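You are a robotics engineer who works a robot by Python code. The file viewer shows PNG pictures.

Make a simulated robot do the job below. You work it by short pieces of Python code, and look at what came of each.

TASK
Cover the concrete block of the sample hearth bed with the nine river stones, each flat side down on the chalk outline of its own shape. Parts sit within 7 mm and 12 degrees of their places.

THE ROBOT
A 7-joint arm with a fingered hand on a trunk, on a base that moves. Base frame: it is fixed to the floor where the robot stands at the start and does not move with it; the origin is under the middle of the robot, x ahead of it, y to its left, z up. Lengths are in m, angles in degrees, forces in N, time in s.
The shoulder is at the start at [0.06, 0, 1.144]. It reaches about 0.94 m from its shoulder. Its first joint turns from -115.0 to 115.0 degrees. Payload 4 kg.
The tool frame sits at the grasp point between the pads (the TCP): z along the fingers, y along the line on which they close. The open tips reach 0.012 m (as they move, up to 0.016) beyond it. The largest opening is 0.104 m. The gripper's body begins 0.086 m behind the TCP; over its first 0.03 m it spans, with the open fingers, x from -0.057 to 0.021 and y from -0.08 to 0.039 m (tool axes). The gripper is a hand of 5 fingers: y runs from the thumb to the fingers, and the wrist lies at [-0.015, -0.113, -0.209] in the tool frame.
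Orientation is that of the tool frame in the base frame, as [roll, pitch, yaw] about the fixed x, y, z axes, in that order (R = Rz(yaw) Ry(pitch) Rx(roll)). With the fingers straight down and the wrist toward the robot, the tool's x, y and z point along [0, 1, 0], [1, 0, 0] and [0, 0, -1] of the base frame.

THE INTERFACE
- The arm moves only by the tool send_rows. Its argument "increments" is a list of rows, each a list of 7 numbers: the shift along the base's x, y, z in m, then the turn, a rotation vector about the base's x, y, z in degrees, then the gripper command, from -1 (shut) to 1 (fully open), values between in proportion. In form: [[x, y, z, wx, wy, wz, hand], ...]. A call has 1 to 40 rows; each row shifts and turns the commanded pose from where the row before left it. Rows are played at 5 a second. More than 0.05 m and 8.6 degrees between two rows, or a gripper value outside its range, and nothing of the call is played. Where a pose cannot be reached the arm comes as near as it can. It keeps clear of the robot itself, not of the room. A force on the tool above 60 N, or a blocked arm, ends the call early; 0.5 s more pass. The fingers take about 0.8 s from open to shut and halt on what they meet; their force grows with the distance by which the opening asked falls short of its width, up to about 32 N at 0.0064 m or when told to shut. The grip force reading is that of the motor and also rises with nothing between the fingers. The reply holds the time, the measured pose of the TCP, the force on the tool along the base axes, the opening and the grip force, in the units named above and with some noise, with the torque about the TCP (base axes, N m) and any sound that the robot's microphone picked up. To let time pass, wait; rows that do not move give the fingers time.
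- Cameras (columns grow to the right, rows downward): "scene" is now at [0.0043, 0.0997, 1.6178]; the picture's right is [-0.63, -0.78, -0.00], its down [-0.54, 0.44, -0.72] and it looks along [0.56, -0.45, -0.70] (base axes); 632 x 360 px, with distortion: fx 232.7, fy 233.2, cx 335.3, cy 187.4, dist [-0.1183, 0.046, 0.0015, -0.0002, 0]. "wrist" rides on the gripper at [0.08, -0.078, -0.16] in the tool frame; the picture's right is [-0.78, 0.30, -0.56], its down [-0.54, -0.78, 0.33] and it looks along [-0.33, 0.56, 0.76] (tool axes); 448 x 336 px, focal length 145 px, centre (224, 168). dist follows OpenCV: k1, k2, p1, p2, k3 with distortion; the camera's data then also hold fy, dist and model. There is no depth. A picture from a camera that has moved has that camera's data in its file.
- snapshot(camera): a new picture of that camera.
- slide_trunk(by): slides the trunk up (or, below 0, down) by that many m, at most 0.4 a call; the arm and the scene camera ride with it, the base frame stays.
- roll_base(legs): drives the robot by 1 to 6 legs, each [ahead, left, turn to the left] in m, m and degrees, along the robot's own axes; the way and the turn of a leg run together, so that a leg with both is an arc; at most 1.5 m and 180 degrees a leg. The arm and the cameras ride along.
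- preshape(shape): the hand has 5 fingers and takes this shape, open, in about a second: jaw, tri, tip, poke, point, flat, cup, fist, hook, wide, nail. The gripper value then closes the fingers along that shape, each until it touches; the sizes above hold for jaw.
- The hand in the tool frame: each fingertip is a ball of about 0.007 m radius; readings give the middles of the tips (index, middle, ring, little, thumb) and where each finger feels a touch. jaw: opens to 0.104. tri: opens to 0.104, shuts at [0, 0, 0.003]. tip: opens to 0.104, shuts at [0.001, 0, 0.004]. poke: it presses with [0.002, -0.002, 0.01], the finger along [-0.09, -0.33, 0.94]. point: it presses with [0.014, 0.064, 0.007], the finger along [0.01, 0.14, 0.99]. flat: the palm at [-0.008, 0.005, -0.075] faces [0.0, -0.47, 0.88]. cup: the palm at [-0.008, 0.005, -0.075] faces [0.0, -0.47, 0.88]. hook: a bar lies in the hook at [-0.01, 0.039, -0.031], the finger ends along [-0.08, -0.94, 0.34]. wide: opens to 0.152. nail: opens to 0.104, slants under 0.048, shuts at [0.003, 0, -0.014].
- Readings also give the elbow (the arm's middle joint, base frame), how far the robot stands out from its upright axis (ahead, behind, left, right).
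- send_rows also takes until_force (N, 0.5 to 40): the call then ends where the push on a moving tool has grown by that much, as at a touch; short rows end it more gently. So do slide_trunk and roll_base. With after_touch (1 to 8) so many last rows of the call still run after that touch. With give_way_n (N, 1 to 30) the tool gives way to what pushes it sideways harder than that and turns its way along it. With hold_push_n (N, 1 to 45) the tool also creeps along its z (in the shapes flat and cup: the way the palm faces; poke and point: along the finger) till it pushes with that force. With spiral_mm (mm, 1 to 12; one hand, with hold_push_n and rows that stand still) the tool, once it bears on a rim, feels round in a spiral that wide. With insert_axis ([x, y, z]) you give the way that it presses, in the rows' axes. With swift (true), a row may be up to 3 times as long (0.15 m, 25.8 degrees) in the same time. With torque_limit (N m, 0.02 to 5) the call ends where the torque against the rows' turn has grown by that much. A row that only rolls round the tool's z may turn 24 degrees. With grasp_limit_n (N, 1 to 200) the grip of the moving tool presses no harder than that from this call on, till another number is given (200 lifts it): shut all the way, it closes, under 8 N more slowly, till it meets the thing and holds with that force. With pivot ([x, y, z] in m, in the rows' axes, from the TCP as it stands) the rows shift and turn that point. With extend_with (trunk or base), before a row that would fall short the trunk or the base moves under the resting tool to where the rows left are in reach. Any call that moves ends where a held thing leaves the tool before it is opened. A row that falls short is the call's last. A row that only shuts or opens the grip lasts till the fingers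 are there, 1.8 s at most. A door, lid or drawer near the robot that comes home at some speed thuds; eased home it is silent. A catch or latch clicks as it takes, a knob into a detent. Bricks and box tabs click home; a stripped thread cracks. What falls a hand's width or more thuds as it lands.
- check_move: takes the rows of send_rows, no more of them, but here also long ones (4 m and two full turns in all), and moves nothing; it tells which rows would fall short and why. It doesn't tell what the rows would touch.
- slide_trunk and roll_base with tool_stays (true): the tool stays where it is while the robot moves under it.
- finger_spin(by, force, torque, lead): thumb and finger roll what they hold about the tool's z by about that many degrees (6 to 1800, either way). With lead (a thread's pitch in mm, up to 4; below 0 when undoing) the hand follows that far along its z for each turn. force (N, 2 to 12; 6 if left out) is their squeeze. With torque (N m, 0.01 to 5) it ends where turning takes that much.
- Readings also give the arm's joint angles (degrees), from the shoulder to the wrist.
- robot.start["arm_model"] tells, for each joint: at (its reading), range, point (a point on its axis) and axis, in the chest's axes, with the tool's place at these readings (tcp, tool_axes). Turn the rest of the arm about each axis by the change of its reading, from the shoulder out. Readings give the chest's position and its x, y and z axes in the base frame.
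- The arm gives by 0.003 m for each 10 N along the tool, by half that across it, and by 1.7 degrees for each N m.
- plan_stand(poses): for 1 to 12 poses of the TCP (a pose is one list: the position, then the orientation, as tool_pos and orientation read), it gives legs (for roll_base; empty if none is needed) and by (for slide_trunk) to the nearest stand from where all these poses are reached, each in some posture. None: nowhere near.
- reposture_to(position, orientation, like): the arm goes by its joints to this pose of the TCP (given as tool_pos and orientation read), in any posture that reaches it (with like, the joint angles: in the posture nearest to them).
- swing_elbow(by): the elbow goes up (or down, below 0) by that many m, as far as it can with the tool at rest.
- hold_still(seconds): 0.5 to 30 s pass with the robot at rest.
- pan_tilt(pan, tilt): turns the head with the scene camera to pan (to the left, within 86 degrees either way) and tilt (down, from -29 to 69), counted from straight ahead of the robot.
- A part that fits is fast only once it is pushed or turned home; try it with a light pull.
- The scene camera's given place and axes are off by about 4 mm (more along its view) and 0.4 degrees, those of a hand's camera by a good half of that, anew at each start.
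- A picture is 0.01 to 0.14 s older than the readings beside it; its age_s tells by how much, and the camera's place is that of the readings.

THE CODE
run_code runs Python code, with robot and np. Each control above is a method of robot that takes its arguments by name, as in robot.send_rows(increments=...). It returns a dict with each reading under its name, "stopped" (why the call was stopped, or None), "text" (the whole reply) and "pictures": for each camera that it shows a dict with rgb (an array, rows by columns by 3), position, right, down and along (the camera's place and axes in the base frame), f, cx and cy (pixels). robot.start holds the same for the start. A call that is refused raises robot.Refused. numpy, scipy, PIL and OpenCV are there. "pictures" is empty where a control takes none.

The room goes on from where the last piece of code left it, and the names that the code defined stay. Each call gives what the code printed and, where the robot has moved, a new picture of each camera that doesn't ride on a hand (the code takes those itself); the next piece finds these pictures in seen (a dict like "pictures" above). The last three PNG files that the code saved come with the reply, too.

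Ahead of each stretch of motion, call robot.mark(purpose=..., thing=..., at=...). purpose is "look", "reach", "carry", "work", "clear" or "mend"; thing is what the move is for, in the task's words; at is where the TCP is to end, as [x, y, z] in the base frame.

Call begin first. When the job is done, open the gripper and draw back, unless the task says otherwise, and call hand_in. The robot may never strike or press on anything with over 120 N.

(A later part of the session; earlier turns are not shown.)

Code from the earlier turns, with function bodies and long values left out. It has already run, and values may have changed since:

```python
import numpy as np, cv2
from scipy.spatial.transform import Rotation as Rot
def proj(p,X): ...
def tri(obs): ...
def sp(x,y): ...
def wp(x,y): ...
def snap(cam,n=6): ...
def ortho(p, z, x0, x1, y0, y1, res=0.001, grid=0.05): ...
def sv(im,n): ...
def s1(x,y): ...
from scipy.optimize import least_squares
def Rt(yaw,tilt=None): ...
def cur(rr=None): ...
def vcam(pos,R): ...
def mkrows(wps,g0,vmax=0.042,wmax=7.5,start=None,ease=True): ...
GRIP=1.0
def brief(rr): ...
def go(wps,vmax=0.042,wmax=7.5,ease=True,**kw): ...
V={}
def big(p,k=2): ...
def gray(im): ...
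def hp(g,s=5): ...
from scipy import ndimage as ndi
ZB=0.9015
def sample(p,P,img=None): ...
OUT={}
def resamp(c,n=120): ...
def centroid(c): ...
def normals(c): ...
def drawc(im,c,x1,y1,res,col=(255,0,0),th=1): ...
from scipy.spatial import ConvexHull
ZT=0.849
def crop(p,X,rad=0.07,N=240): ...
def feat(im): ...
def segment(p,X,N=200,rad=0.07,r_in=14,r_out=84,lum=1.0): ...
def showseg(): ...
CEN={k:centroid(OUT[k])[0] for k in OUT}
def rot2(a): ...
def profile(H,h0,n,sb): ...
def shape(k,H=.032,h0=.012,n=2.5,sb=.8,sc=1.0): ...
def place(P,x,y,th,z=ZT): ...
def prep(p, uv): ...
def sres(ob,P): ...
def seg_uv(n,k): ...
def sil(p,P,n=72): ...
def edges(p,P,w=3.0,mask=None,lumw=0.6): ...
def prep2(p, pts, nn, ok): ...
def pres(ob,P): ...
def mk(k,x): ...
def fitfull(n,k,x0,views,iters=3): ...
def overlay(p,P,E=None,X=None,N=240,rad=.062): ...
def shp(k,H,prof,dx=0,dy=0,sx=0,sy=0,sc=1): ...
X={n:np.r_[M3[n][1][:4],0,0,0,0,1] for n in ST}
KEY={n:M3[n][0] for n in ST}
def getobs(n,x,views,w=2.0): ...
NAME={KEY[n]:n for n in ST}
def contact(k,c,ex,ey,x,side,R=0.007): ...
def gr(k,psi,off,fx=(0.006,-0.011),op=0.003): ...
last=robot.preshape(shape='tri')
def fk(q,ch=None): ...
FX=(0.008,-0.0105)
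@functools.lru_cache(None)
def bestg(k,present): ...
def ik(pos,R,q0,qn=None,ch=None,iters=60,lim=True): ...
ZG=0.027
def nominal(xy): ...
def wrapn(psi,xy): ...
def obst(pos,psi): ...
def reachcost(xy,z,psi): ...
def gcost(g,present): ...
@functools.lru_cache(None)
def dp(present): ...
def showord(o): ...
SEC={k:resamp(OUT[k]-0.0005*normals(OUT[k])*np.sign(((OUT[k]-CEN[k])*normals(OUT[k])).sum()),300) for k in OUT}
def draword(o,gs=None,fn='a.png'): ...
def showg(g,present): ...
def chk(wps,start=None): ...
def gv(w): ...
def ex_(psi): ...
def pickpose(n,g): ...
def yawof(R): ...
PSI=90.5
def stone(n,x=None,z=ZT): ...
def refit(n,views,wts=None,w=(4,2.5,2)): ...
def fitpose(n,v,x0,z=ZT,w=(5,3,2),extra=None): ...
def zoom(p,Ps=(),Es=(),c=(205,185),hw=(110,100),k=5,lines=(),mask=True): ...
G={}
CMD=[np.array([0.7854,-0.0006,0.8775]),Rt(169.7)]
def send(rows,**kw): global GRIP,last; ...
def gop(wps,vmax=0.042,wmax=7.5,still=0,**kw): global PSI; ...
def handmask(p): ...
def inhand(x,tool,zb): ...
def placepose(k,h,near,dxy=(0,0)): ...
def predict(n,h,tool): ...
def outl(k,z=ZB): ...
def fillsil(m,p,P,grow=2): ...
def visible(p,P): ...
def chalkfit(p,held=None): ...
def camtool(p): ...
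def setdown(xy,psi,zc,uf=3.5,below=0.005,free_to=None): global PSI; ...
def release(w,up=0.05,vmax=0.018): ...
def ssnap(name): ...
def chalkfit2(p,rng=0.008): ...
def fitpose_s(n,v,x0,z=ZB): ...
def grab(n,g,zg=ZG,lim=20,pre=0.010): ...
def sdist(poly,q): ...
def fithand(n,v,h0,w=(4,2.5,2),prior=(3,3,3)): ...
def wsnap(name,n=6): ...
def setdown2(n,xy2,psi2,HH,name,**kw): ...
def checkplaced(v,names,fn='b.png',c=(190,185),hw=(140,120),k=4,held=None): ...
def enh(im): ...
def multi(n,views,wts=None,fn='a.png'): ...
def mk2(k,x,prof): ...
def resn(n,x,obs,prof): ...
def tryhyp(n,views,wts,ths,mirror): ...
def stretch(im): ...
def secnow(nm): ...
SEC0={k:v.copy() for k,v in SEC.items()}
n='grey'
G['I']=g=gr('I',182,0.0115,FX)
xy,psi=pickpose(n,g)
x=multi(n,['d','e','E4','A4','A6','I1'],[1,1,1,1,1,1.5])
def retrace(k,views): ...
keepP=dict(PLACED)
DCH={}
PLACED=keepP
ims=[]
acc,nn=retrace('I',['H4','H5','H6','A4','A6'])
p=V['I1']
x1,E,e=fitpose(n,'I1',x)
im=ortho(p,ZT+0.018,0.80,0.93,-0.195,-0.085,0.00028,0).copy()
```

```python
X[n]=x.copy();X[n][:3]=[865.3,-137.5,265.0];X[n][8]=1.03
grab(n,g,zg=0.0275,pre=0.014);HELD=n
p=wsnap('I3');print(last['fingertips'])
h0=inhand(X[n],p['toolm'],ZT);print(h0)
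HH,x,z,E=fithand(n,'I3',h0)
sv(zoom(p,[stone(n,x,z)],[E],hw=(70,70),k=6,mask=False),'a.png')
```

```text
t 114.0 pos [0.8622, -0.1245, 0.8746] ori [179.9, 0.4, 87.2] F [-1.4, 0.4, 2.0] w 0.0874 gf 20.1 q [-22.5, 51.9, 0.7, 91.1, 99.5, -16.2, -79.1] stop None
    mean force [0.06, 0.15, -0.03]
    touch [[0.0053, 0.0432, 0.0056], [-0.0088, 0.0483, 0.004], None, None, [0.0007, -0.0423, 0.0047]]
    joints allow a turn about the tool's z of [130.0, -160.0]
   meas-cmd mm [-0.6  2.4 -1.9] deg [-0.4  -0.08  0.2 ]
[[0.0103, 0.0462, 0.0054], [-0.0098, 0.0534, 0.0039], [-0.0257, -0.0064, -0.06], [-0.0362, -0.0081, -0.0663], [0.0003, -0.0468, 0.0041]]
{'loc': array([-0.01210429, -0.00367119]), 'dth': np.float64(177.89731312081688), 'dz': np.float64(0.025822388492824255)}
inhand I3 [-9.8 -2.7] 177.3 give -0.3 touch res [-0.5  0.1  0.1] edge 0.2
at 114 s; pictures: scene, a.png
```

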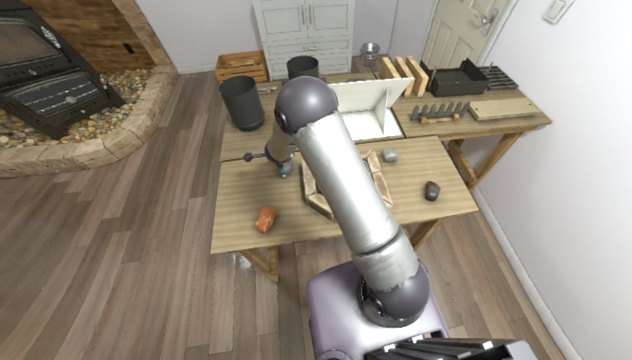

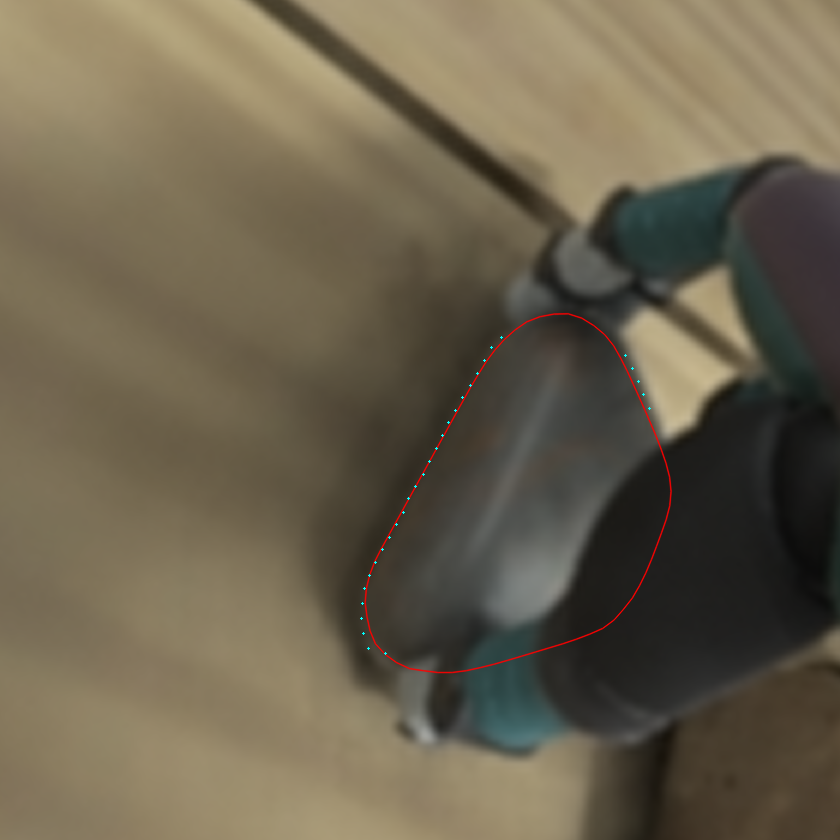

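```python
xy2,psi2=placepose('I',HH,182);print(xy2,psi2)
robot.mark(purpose='carry',thing='long grey river stone',at=[*map(float,xy2),ZB+HH['dz']])
c=CMD[0].copy();psi=PSI
gop([((c[0],c[1],0.905),psi,None)],vmax=0.014)
p=wsnap('I3b');print(last['fingertips'],last['wrist_torque'])
h,x,z,E=fithand(n,'I3b',HH)
sv(np.hstack([zoom(V['I3'],hw=(60,60),k=7,mask=False),zoom(p,[stone(n,x,z)],[E],hw=(60,60),k=7,mask=False)]),'a.png')
```

```text
[ 0.63745008 -0.33207409] 182.74917224815454
t 115.5 pos [0.8634, -0.1276, 0.9049] ori [-179.9, 0.1, 85.1] F [0.1, -1.0, -2.7] w 0.0876 gf 20.2 q [-19.3, 48.3, 5.5, 91.6, 105.6, -20.5, -86.0] stop None
    touch [[0.007, 0.0432, 0.0063], [-0.0087, 0.0491, 0.004], None, None, [0.001, -0.0425, 0.0049]]
    joints allow a turn about the tool's z of [120.0, -30.0]
   meas-cmd mm [ 0.6 -0.7 -0.1] deg [-0.09  0.11  0.22]
[[0.0097, 0.0453, 0.0059], [-0.0098, 0.0534, 0.0039], [-0.0255, -0.0059, -0.0648], [-0.0367, -0.0058, -0.0701], [-0.0001, -0.0459, 0.0039]] [0.04, -0.01, -0.01]
inhand I3b [-10.1  -2.3] 174.1 give 0.6 touch res [ 2.2 -0.3 -0. ] edge 0.2
at 115 s; pictures: scene, a.png
```

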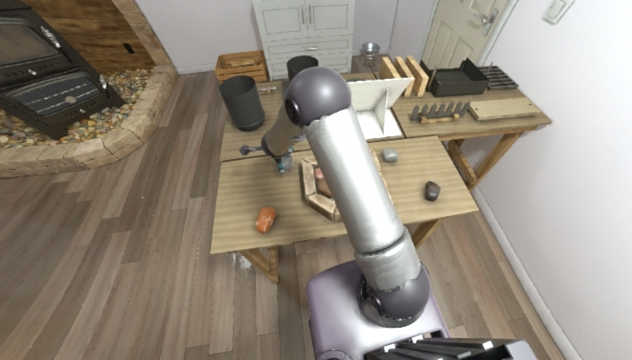

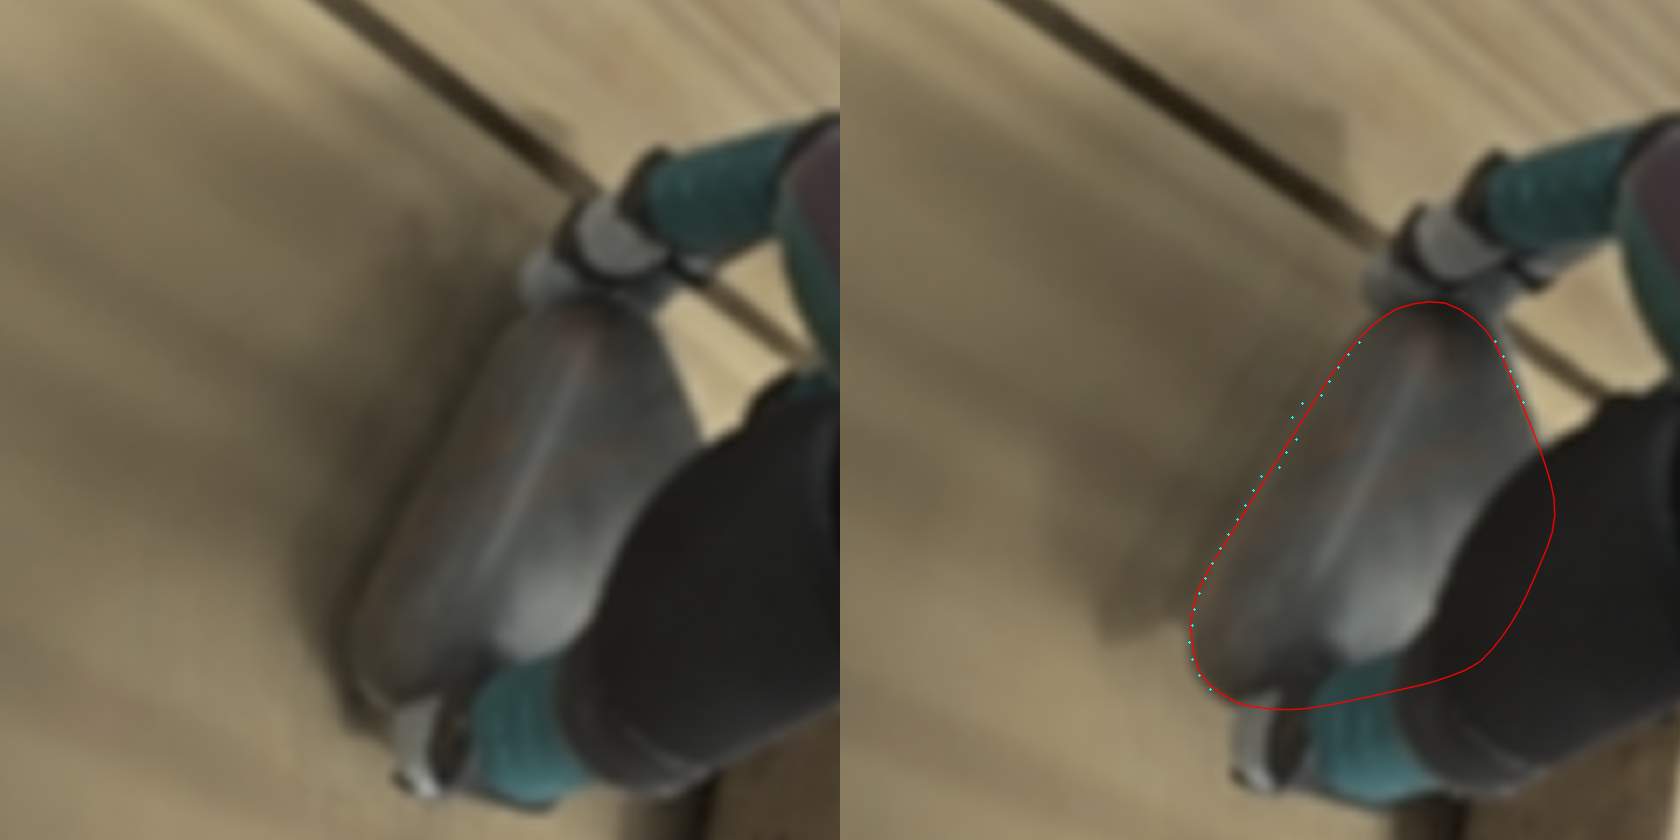

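```python
HH=dict(loc=np.array([-0.0100,-0.0025]),dth=176.6,dz=0.026)
xy2,psi2=placepose('I',HH,182);print(xy2,psi2)
c=CMD[0].copy();psi=PSI
gop([((c[0]-0.012,c[1],0.945),psi+3,None),((0.80,-0.155,0.988),psi+25,None),((*xy2,0.984),psi2,None)],vmax=0.034,still=1,check=True)
p=wsnap('I4');print(last['fingertips']);h,x,z,E=fithand(n,'I4',HH);d,npt=chalkfit(p,stone(n,x,z));print(d,npt)
sv(zoom(p,[stone(n,x,z)],[E],lines=[outl(k) for k in OUT if NAME[k] not in PLACED],c=(200,185),hw=(110,100),k=5,mask=False),'a.png')
```

```text
[ 0.63725192 -0.3319616 ] 183.39999999999998
NOT SENT would fall short: row 10, 11, 12, 13, 14, 15, 16 (row 10: joint 7 at its end (1 is at the shoulder); short by 0.011 m and 5.0 degrees; another posture of the arm reaches the last pose; with extend_with the robot looks for a place from which the rows are in reach)
fingertips at the last pose, as now bent (base frame): [[0.624, -0.288, 0.978], [0.643, -0.278, 0.979], [0.661, -0.335, 1.048], [0.673, -0.336, 1.053], [0.639, -0.378, 0.979]]
[[0.0097, 0.0453, 0.0059], [-0.0098, 0.0534, 0.0039], [-0.0255, -0.0059, -0.0648], [-0.0367, -0.0058, -0.0701], [-0.0001, -0.0459, 0.0039]]
inhand I4 [-9.8 -2.4] 174.7 give 0.6 touch res [ 1.5 -0.4  0. ] edge 0.23
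[0. 0.] 0
at 115 s; pictures: scene, a.png
```

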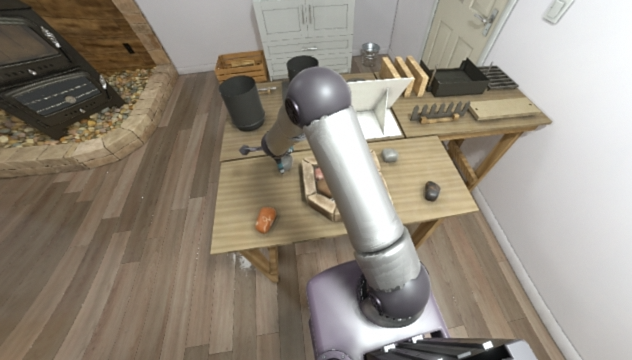

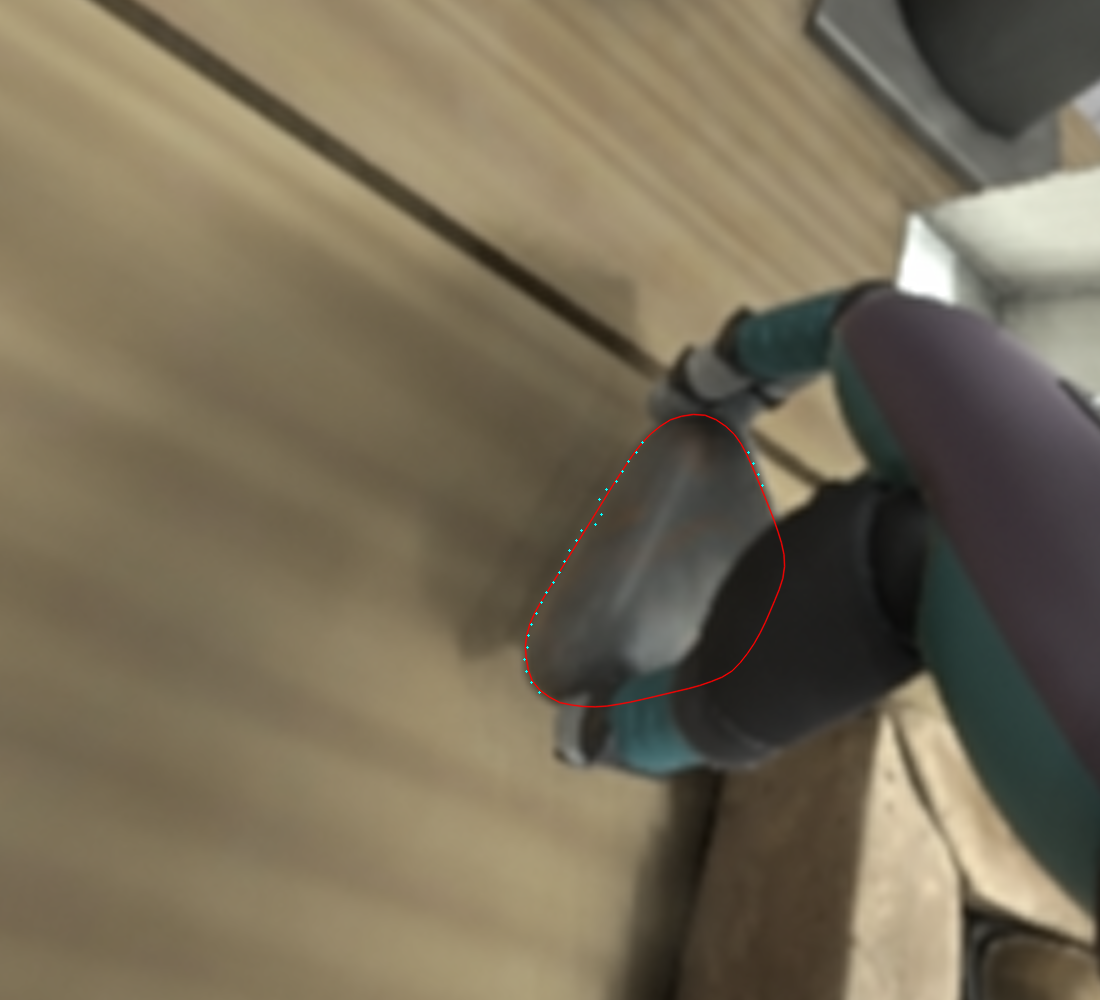

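```python
def rowsfor(wps,vmax=0.034,wmax=7.5):
    p,R=CMD;out=[];g0=GRIP;psi0=PSI+(yawof(R)-PSI+180)%360-180
    for pos,psi,g in wps:
        pos=np.array(pos,float);g=g0 if g is None else g;n=max(1,int(np.ceil(abs(psi-psi0)/60)))
        for i in range(1,n+1): a=i/n;out.append((p+(pos-p)*a,Rt(psi0+(psi-psi0)*a),g0+(g-g0)*a))
        p,psi0,g0=pos,psi,g
    return mkrows(out,GRIP,vmax,wmax,start=(CMD[0],CMD[1]))
def test(wps,**kw):
    t=robot.check_move(increments=rowsfor(wps,**kw))['text'];return t.split('\n')[0][:170]
dn=((*xy2,0.926),psi2,None)
cands={
1:[((0.858,-0.128,0.945),92,None),((0.845,-0.14,0.99),125,None),((0.78,-0.20,0.992),160,None),((*xy2,0.984),psi2,None)],
2:[((0.858,-0.128,0.945),88,None),((0.85,-0.135,0.995),105,None),((0.83,-0.16,0.995),145,None),((*xy2,0.984),psi2,None)],
3:[((0.858,-0.128,0.95),86,None),((0.85,-0.135,1.01),100,None),((0.82,-0.17,1.01),140,None),((*xy2,0.984),psi2,None)],
}
for k_,w in cands.items(): print(k_,test(w+[dn]))
```

```text
1 would fall short: row 9, 10, 11, 12, 13, 14, 15, 16, 17, 18 (row 9: joint 7 at its end (1 is at the shoulder); short by 0.006 m and 2.0 degrees; another posture of the ar
2 would fall short: row 10, 11, 12, 13, 14, 15, 16, 17, 18 (row 10: joint 7 at its end (1 is at the shoulder); short by 0.012 m and 7.0 degrees; another posture of the arm 
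3 would fall short: row 10, 11, 12, 13, 14, 15, 16, 17 (row 10: joint 7 at its end (1 is at the shoulder); short by 0.017 m and 5.0 degrees; another posture of the arm reac
at 115 s; pictures: scene
```

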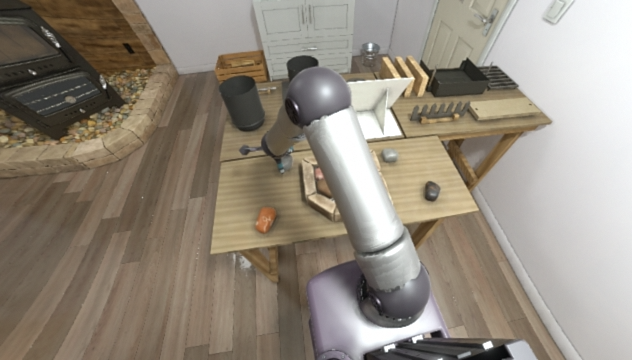

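```python
cands={
1:[((0.852,-0.128,0.945),85,None),((0.80,-0.155,0.986),84,None),((0.68,-0.27,0.984),84,None),((0.645,-0.315,0.982),120,None),((*xy2,0.982),psi2,None)],
2:[((0.852,-0.128,0.945),85,None),((0.80,-0.155,0.986),86,None),((0.70,-0.25,0.984),92,None),((0.65,-0.31,0.982),135,None),((*xy2,0.982),psi2,None)],
3:[((0.852,-0.128,0.945),85,None),((0.80,-0.155,0.986),84,None),((0.65,-0.30,0.982),80,None),((*xy2,0.982),psi2,None)],
}
for k_,w in cands.items(): print(k_,test(w+[dn]))
```

```text
1 every row is in reach
2 every row is in reach
3 every row is in reach
at 115 s; pictures: scene
```

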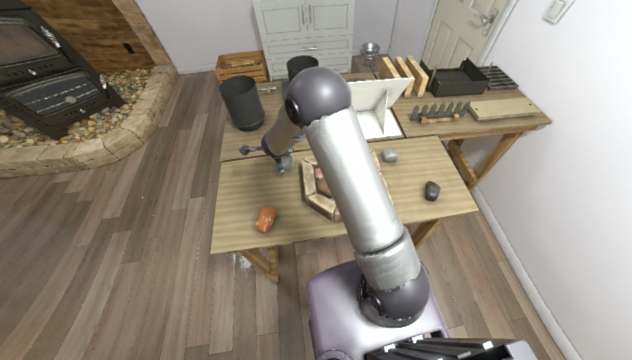

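```python
gop(cands[1],vmax=0.034,still=1,check=True)
p=wsnap('I4');print(last['fingertips']);h,x,z,E=fithand(n,'I4',HH);d,npt=chalkfit(p,stone(n,x,z));print(d,npt)
sv(zoom(p,[stone(n,x,z)],[E],lines=[outl(k) for k in OUT if NAME[k] not in PLACED],c=(200,185),hw=(110,100),k=5,mask=False),'a.png')
```

```text
t 121.4 pos [0.6371, -0.3341, 0.9832] ori [179.8, 0.0, -176.8] F [-0.6, -1.0, -0.2] w 0.0226 gf 19.7 q [73.2, 56.6, 74.8, 114.3, -21.4, 53.8, -84.9] stop stopped in row 24: the held thing left the tool; the commanded pose is now the measured one
    joints allow a turn about the tool's z of [90.0, -140.0]
    stopped in row 24 the held thing left the tool; the commanded pose is now the measured one
   meas-cmd mm [0. 0. 0.] deg [0. 0. 0.]
[[0.0082, 0.0114, 0.0004], [-0.009, 0.0131, -0.0002], [-0.025, -0.0033, -0.0644], [-0.0371, -0.0053, -0.0702], [0.0019, 0.0019, -0.0039]]
inhand I4 [-11.5  -2.2] 172.5 give 0.0 touch res [] edge 0.43
[-0.00025  0.0005 ] 150
at 122 s; pictures: scene, a.png
```

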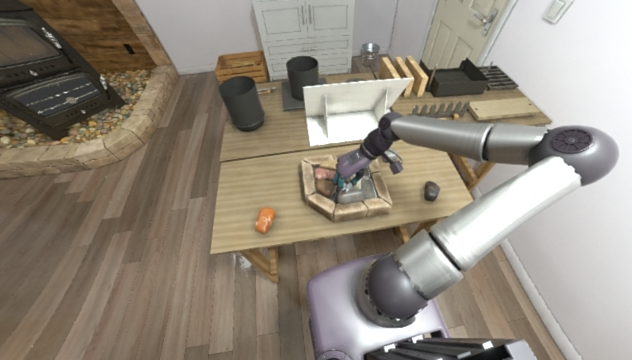

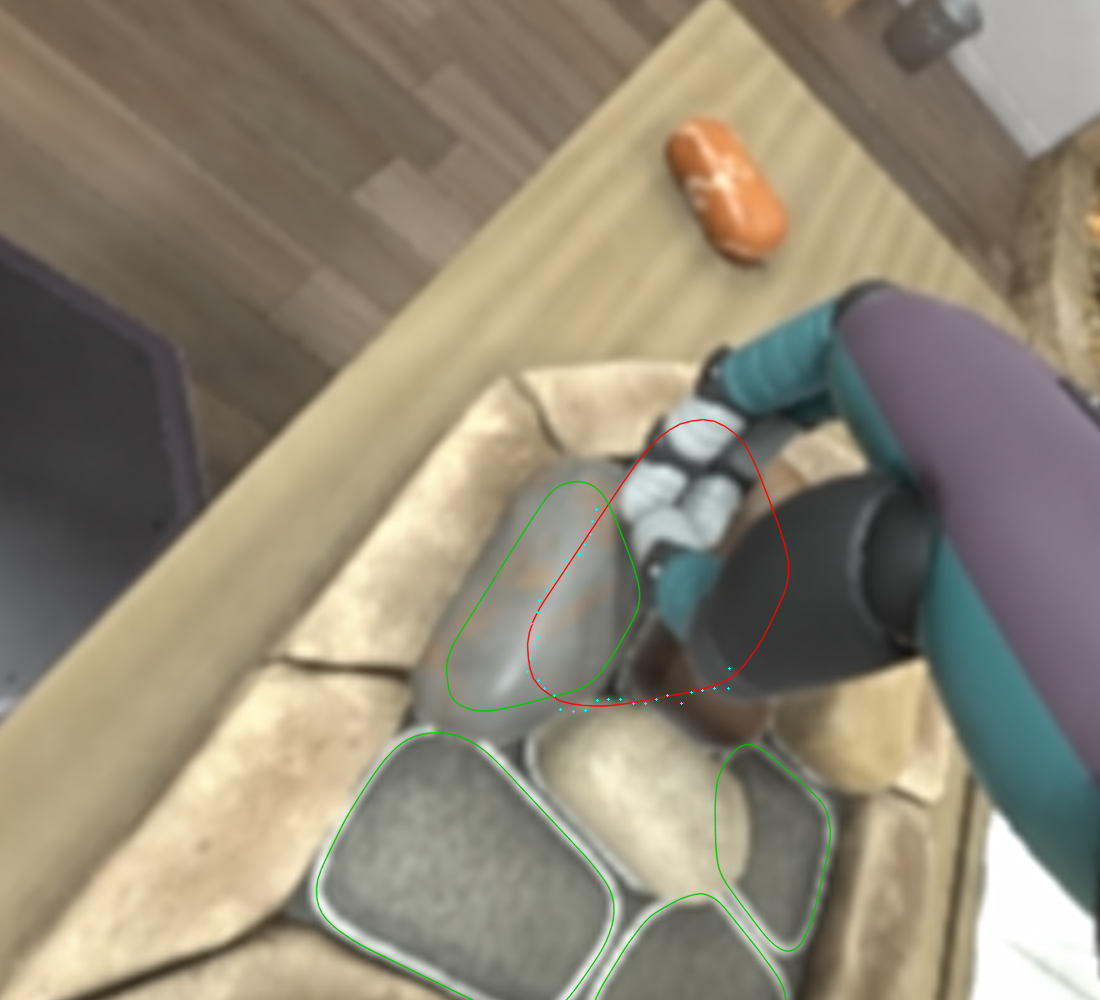

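```python
print(last['text'])
PSI=183.2
robot.mark(purpose='mend',thing='long grey river stone',at=[*map(float,CMD[0])])
send([[0,0,0,0,0,0,1]])
p=wsnap('I5',10);q=ssnap('SI');V['SI'],d=chalkfit2(q);print(d)
xI=np.r_[CEN['I']*1000,0,X['grey'][3:]]
a=zoom(p,c=(205,215),hw=(75,70),k=6,mask=False);b=zoom(p,[stone('grey',xI,ZB)]+[stone(k_,PLACED[k_],ZB) for k_ in PLACED],lines=[outl('I')],c=(205,215),hw=(75,70),k=6,mask=False)
sv(np.hstack([a,b]),'a.png')
q=V['SI'];a=zoom(q,c=(345,185),hw=(36,32),k=12,mask=False);b=zoom(q,[stone('grey',xI,ZB)]+[stone(k_,PLACED[k_],ZB) for k_ in PLACED],c=(345,185),hw=(36,32),k=12,mask=False)
sv(np.hstack([a,b]),'b.png')
```

```text
clock: 121.4
tool_pos: [0.6371, -0.3341, 0.9832]
orientation: [179.8, 0.0, -176.8]
ft_force: [-0.6, -1.0, -0.2]
wrist_torque: [0.03, -0.02, 0.06]
grip_width: 0.0226
grasp_force: 19.7
shape: tri
fingertips: [[0.0082, 0.0114, 0.0004], [-0.009, 0.0131, -0.0002], [-0.025, -0.0033, -0.0644], [-0.0371, -0.0053, -0.0702], [0.0019, 0.0019, -0.0039]]
joint angles: [73.2, 56.6, 74.8, 114.3, -21.4, 53.8, -84.9]
elbow: [0.3845, -0.606, 1.3423]
joints allow a turn about the tool's z of: [90.0, -140.0]
trunk travel left (down, up): [-0.73, 0.26]
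robot x, y, heading: [0.2423, -0.3259, 0.1]
stands out: [0.468, 0.276, 0.276, 0.364]
chest position: [0.2405, -0.3256, 1.1497]
chest axes: [[1.0, -0.0001, -0.001], [0.0001, 1.0, 0.0003], [0.001, -0.0003, 1.0]]
head pan, tilt: [-14.0, 57.1]
stopped in row 24: the held thing left the tool; the commanded pose is now the measured one
t 127.2 pos [0.6375, -0.3321, 0.983] ori [179.8, 0.0, -176.8] F [0.2, -0.6, -1.3] w 0.0979 gf 0.0 q [73.1, 56.6, 74.8, 114.5, -21.4, 53.6, -84.8] stop None
    mean force [-0.01, 0.0, 0.04]
    joints allow a turn about the tool's z of [90.0, -140.0]
   meas-cmd mm [ 0.4  2.  -0.2] deg [0. 0. 0.]
[-0.007    0.00025]
at 128 s; pictures: scene, a.png, b.png
```

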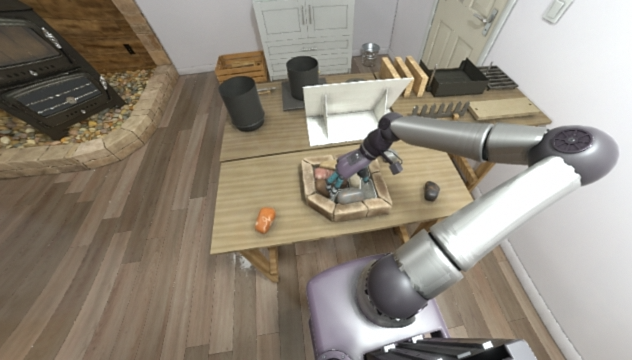

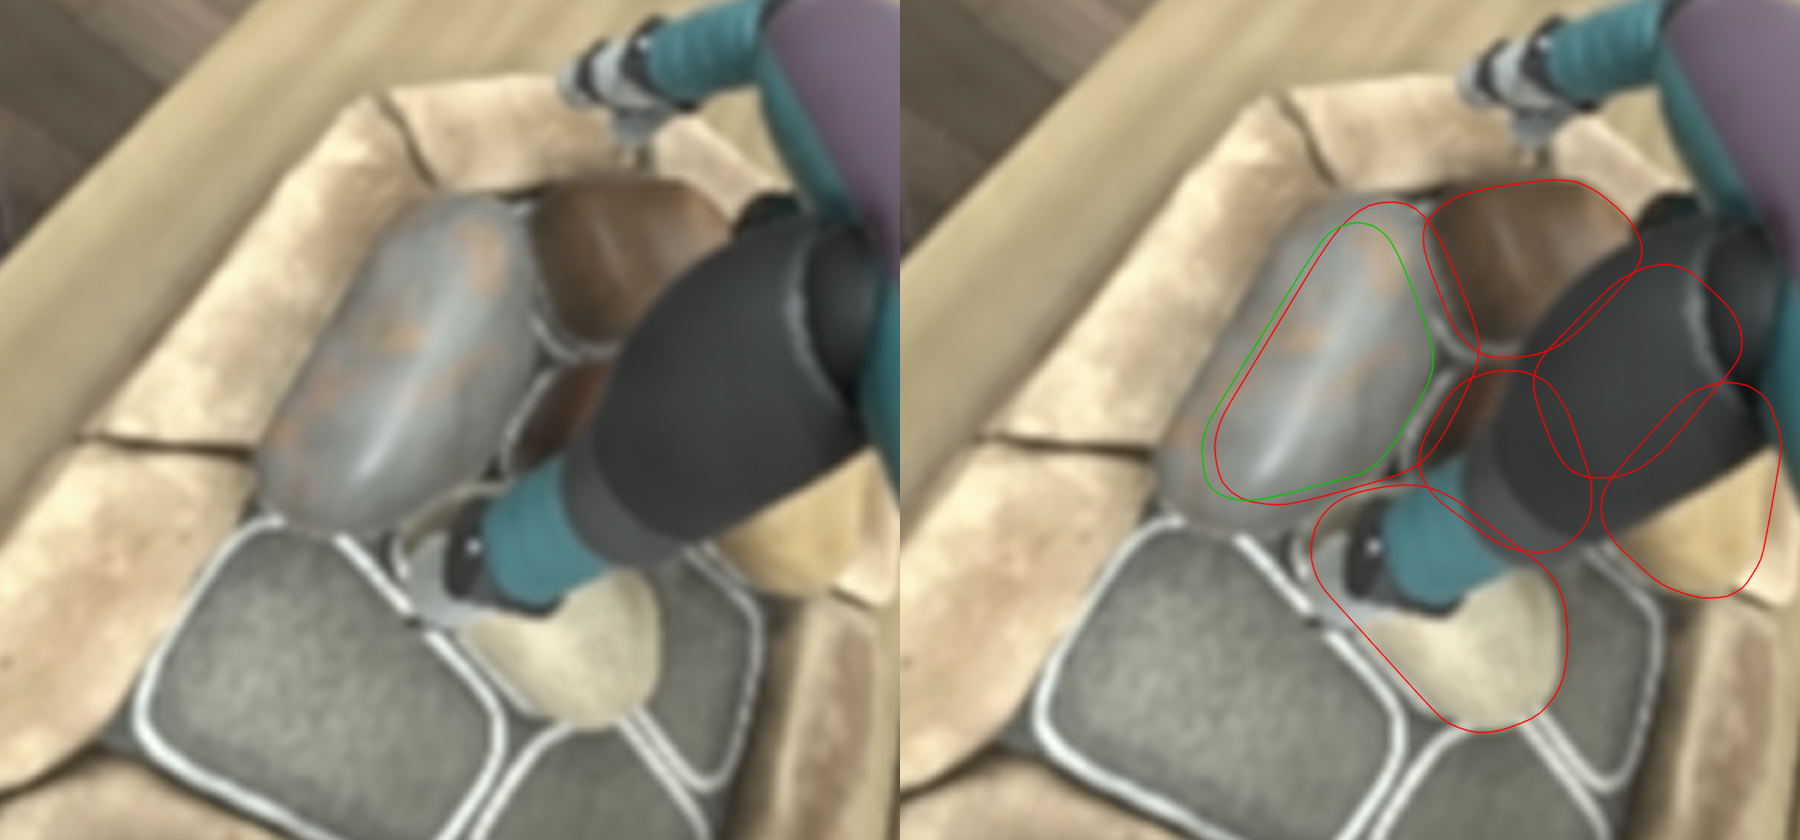

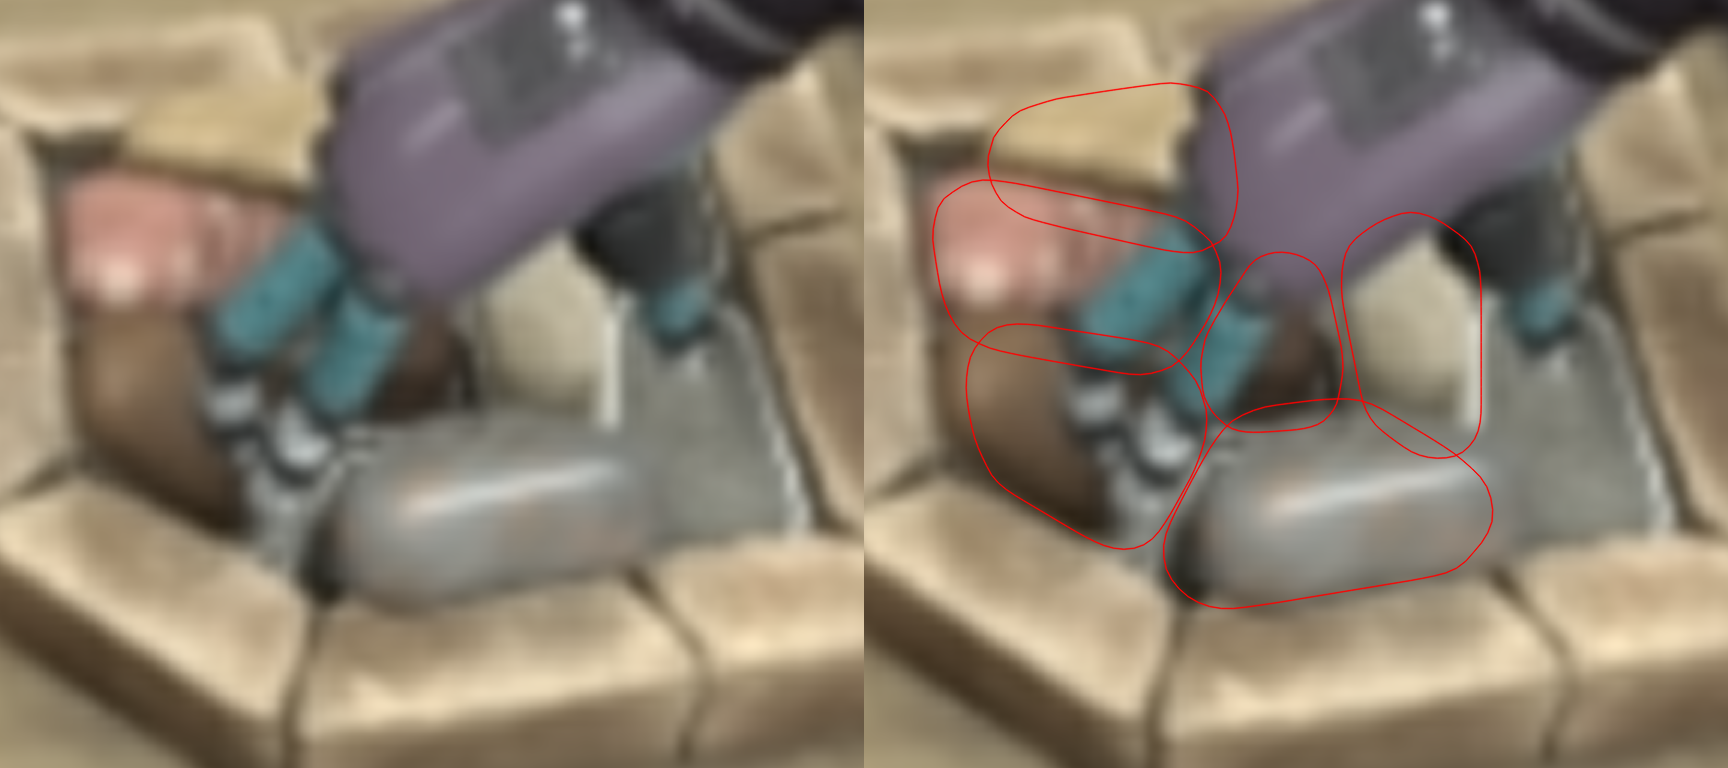

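```python
def stone6(n,y,base=None):
    x=np.r_[0,0,0,X[n][3:]];P=stone(n,x,0)-[0,0,0.02]
    return Rot.from_rotvec(y[3:6],degrees=True).apply(P)+np.array(y[:3])/1000+[0,0,0.02]
# hand-picked silhouette points
pw=np.array([(445,193),(400,215),(370,255),(330,325),(290,400),(255,470),(258,505),(285,525),(340,534),(385,525),(440,495),(495,455),(520,405),(538,350),(538,290),(528,230),(505,200),(475,192)])/6+[130,145]
ps_=np.array([(335,500),(350,465),(400,432),(470,412),(540,410),(600,432),(645,470),(662,510),(640,560),(560,580),(470,600),(400,612),(345,595),(322,555)])/12+[309,153]
def polyobs(p,pts):
    c=resamp(pts,60);c=ndi.gaussian_filter1d(c,.7,axis=0,mode='wrap');nn=normals(c);nn*=np.sign(((c-c.mean(0))*nn).sum());ob=prep2(p,c,nn,np.ones(60,bool));ob['scene']=False;return ob
o1=polyobs(V['I5'],pw);o2=polyobs(V['SI'],ps_);o2['w']=.5
for tilt in(0,15,30,50):
    f=lambda y:np.r_[pres(o1,stone6('grey',y)),pres(o2,stone6('grey',y)),(stone6('grey',y)[:,2].min()-ZB)*1000*2]
    rr=least_squares(f,[640,-335,ZB*1000+3,0,tilt,0],loss='soft_l1');y=rr.x;print(tilt,y.round(1),np.sqrt(np.mean(rr.fun**2)).round(2),(y[:2]-CEN['I']*1000).round(1))
P=stone6('grey',y)
a=zoom(V['I5'],[P],c=(205,215),hw=(75,70),k=6,mask=False);b=zoom(V['SI'],[P],c=(345,185),hw=(35,35),k=12,mask=False)
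sv(np.hstack([a,b]),'a.png')
```

```text
0 [ 636.8 -336.6  909.8    3.6   34.4    0.9] 1.62 [-10.3  -7.8]
15 [ 636.8 -336.6  909.8    3.7   34.4    0.9] 1.62 [-10.3  -7.8]
30 [ 636.8 -336.6  909.8    3.7   34.4    0.9] 1.62 [-10.3  -7.8]
50 [ 636.8 -336.6  909.8    3.7   34.4    0.9] 1.62 [-10.3  -7.8]
at 128 s; pictures: a.png
```

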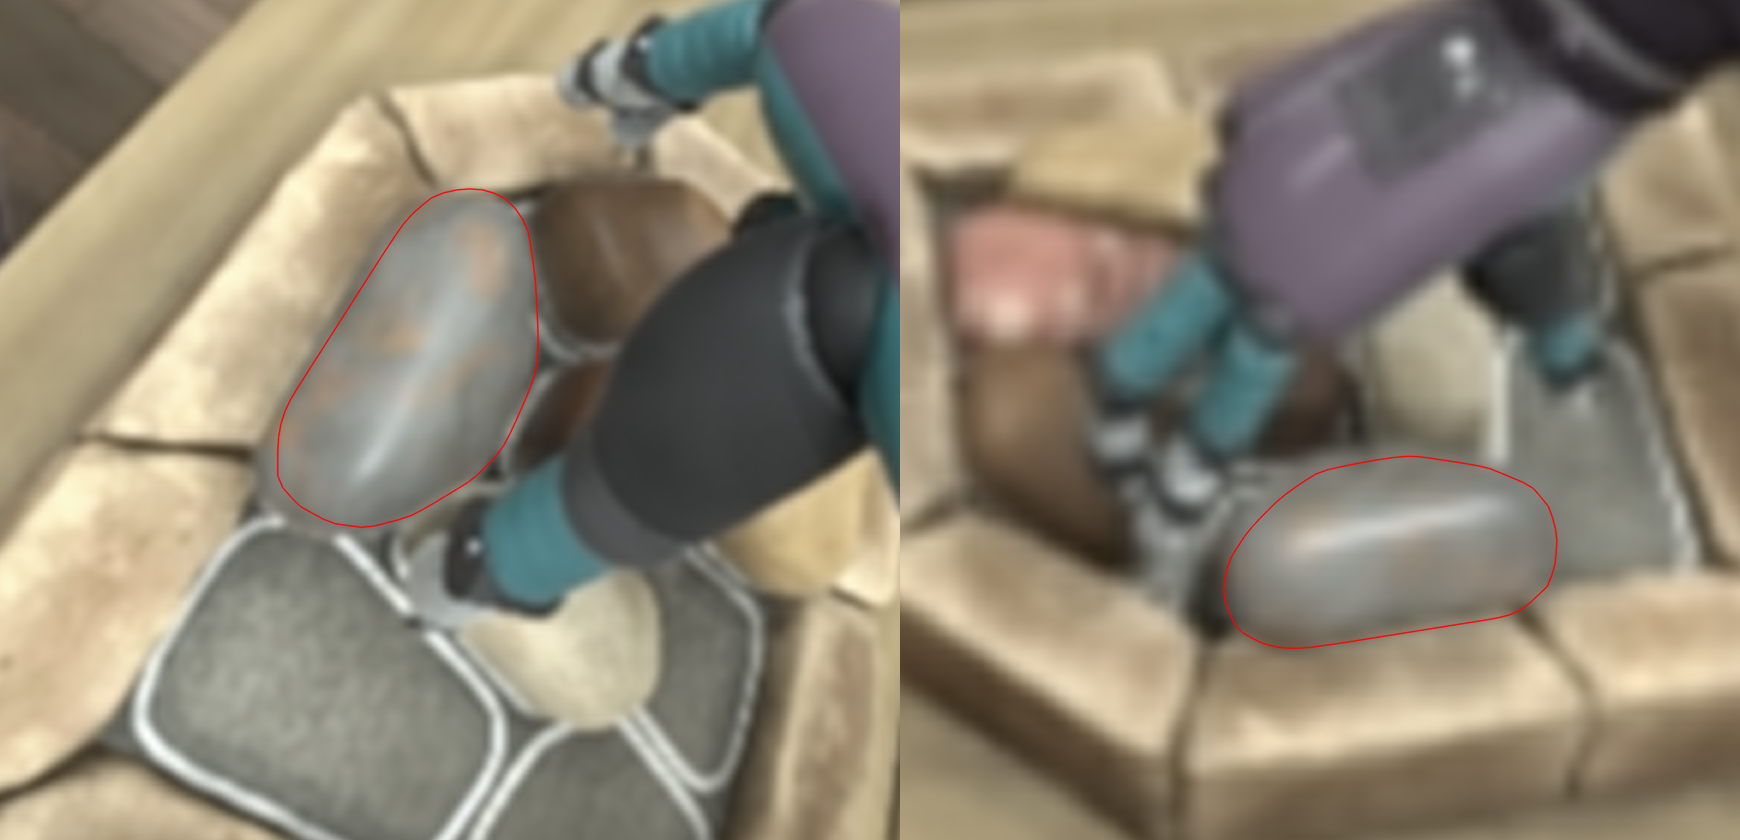

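```python
keep=X['grey'].copy()
for b in (0.2,-0.5,-1.2):
    X['grey'][10]=b
    f=lambda y:np.r_[pres(o1,stone6('grey',y)),pres(o2,stone6('grey',y)),(stone6('grey',y)[:,2].min()-ZB)*1000*2]
    rr=least_squares(f,[640,-335,ZB*1000+3,0,20,0],loss='soft_l1');y=rr.x;print(b,y.round(1),np.sqrt(np.mean(rr.fun**2)).round(2),(y[:2]-CEN['I']*1000).round(1))
    if b==-.5: yI=y.copy();PI=stone6('grey',y)
X['grey']=keep
ims=[]
for v,z in(('A6',ZB),('A6',0.9135),('F6',0.9135)):
    im=ortho(V[v],z,0.58,0.70,-0.41,-0.25,0.00028,0.01).copy();drawc(im,OUT['I'],0.70,-0.25,0.00028);ims.append(im)
sv(np.hstack(ims),'b.png')
hull=ConvexHull(PI);EQ=hull.equations
def ballhit(p0,d,r=0.007):
    p0=np.array(p0,float);d=np.array(d,float)
    for t in np.arange(0,0.06,0.0002):
        q=p0+d*t;e=EQ[:,:3]@q+EQ[:,3]
        if e.max()<r: return q.round(4),EQ[e.argmax(),:3].round(2)
for z in(0.924,0.928,0.932):
    for xx in(0.622,0.626,0.630,0.634,0.638): print('tip',z,ballhit((xx,-0.41,z),(0,1,0)))
for z in(0.926,0.930,0.934,0.94): print('front',ballhit((0.58,-0.336,z),(1,0,0)))
im=np.full((500,700,3),255,np.uint8)
f=lambda a:np.round(np.c_[(a[:,0]-0.58)/.0002,(0.98-a[:,1])/.0002]).astype(np.int32)
a=PI[:,[0,2]];cv2.polylines(im,[f(a[ConvexHull(a).vertices])],True,(255,0,0),2)
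a=stone('grey',xI,ZB)[:,[0,2]];cv2.polylines(im,[f(a[ConvexHull(a).vertices])],True,(0,160,0),1)
cv2.polylines(im,[f(np.array([[.58,.915],[.617,.915],[.617,ZB],[.72,ZB]]))],False,(0,0,0),2)
a=stone('maroon',PLACED['maroon'],ZB)[:,[0,2]];cv2.polylines(im,[f(a[ConvexHull(a).vertices])],True,(0,0,160),1)
sv(im,'a.png')
```

```text
0.2 [ 636.8 -336.6  909.7    3.7   34.4    0.9] 1.62 [-10.2  -7.8]
-0.5 [ 638.  -336.4  909.     2.3   35.7    0.3] 1.74 [-9.1 -7.5]
-1.2 [ 639.  -336.   908.4    0.1   42.8   -1.9] 2.14 [-8.1 -7.2]
tip 0.924 (array([ 0.622, -0.389,  0.924]), array([-0.03, -0.98, -0.18]))
tip 0.924 (array([ 0.626 , -0.3886,  0.924 ]), array([ 0.17, -0.94, -0.3 ]))
tip 0.924 (array([ 0.63 , -0.388,  0.924]), array([ 0.17, -0.94, -0.3 ]))
tip 0.924 (array([ 0.634 , -0.3864,  0.924 ]), array([ 0.33, -0.88, -0.35]))
tip 0.924 (array([ 0.638 , -0.3846,  0.924 ]), array([ 0.42, -0.81, -0.41]))
tip 0.928 (array([ 0.622 , -0.3896,  0.928 ]), array([-0.03, -0.98, -0.17]))
tip 0.928 (array([ 0.626 , -0.3898,  0.928 ]), array([-0.  , -0.99, -0.14]))
tip 0.928 (array([ 0.63 , -0.389,  0.928]), array([ 0.19, -0.94, -0.27]))
tip 0.928 (array([ 0.634, -0.388,  0.928]), array([ 0.33, -0.88, -0.35]))
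tip 0.928 (array([ 0.638 , -0.3866,  0.928 ]), array([ 0.33, -0.88, -0.35]))
tip 0.932 (array([ 0.622 , -0.3904,  0.932 ]), array([-0.  , -0.99, -0.14]))
tip 0.932 (array([ 0.626 , -0.3904,  0.932 ]), array([-0.  , -0.99, -0.14]))
tip 0.932 (array([ 0.63  , -0.3902,  0.932 ]), array([ 0.19, -0.94, -0.27]))
tip 0.932 (array([ 0.634 , -0.3894,  0.932 ]), array([ 0.19, -0.94, -0.27]))
tip 0.932 (array([ 0.638 , -0.3878,  0.932 ]), array([ 0.46, -0.87, -0.17]))
front (array([ 0.603, -0.336,  0.926]), array([-0.97,  0.05, -0.22]))
front (array([ 0.603, -0.336,  0.93 ]), array([-0.94,  0.05,  0.34]))
front (array([ 0.6044, -0.336 ,  0.934 ]), array([-0.93,  0.05,  0.36]))
front (array([ 0.6078, -0.336 ,  0.94  ]), array([-0.85,  0.05,  0.53]))
at 128 s; pictures: b.png, a.png
```

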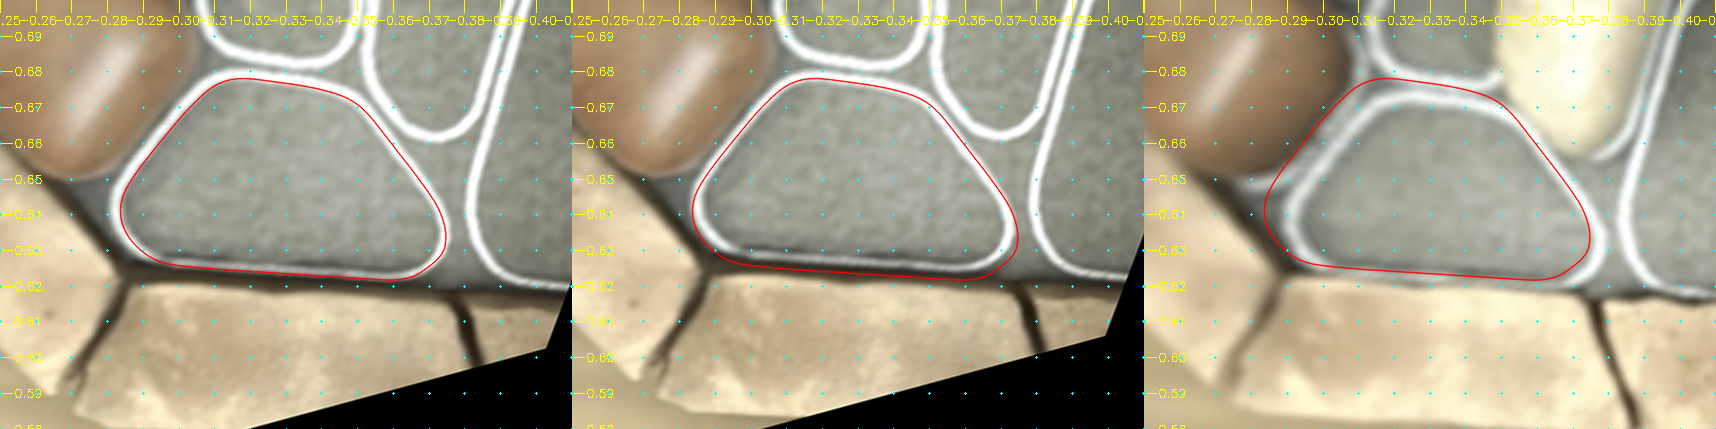

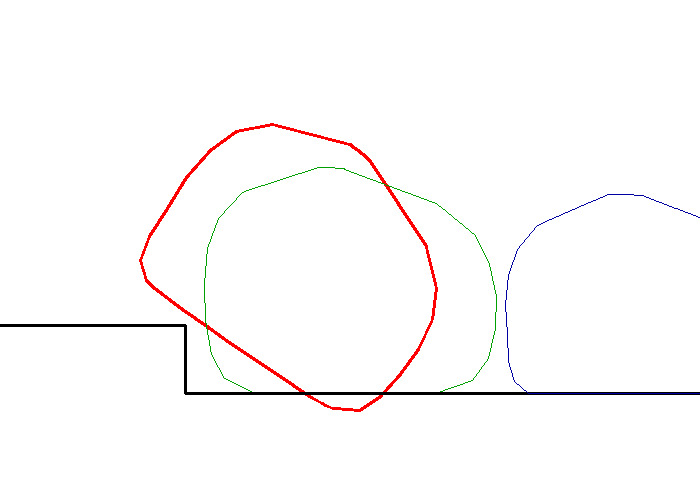

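```python
print(last['fingertips'])
TH=np.array(last['fingertips'][4])
def tcp4thumb(q,psi=183.2): return np.array(q)-Rt(psi).apply(TH)
CMD[0]=np.array([0.6373,-0.3331,0.983])
a=tcp4thumb((0.627,-0.396,0.931));print(a)
robot.mark(purpose='mend',thing='long grey river stone',at=[*map(float,tcp4thumb((0.627,-0.3815,0.931)))])
gop([((a[0],a[1],0.962),183.2,1)],vmax=0.012)
rows=mkrows([(a,Rt(183.2),1)],1,0.005,7.5,start=(CMD[0],CMD[1]),ease=False)
r_=send(rows,until_force=5)
p=wsnap('I6');sv(zoom(p,[PI],c=(205,195),hw=(75,75),k=6,mask=False),'a.png')
print('thumb',p['toolm'][0]+Rt(183.2).apply(TH))
```

```text
[[0.0091, 0.058, 0.003], [-0.0091, 0.0594, 0.0038], [-0.0247, -0.0067, -0.0561], [-0.0367, -0.0077, -0.0614], [-0.0003, -0.0595, 0.0023]]
[ 0.62337909 -0.33660952  0.9333    ]
t 128.9 pos [0.6227, -0.3355, 0.9631] ori [179.9, 0.0, -176.9] F [0.8, -0.1, 0.7] w 0.0979 gf 0.1 q [74.2, 57.8, 72.6, 117.1, -23.2, 50.9, -85.8] stop None
    joints allow a turn about the tool's z of [360.0, -150.0]
   meas-cmd mm [-0.7  1.1  1.1] deg [ 0.1   0.01 -0.1 ]
t 130.7 pos [0.6228, -0.3347, 0.9335] ori [179.9, 0.1, -176.8] F [-0.8, -1.0, 0.1] w 0.098 gf 0.1 q [71.9, 60.5, 68.2, 117.3, -25.9, 47.4, -86.6] stop None
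    touch [None, None, None, None, [-0.0011, -0.0521, -0.0039]]
    joints allow a turn about the tool's z of [360.0, -150.0]
   meas-cmd mm [-0.6  1.9  0.2] deg [ 0.11 -0.09  0.  ]
thumb [ 0.62586517 -0.39423375  0.93125496]
at 131 s; pictures: scene, a.png
```

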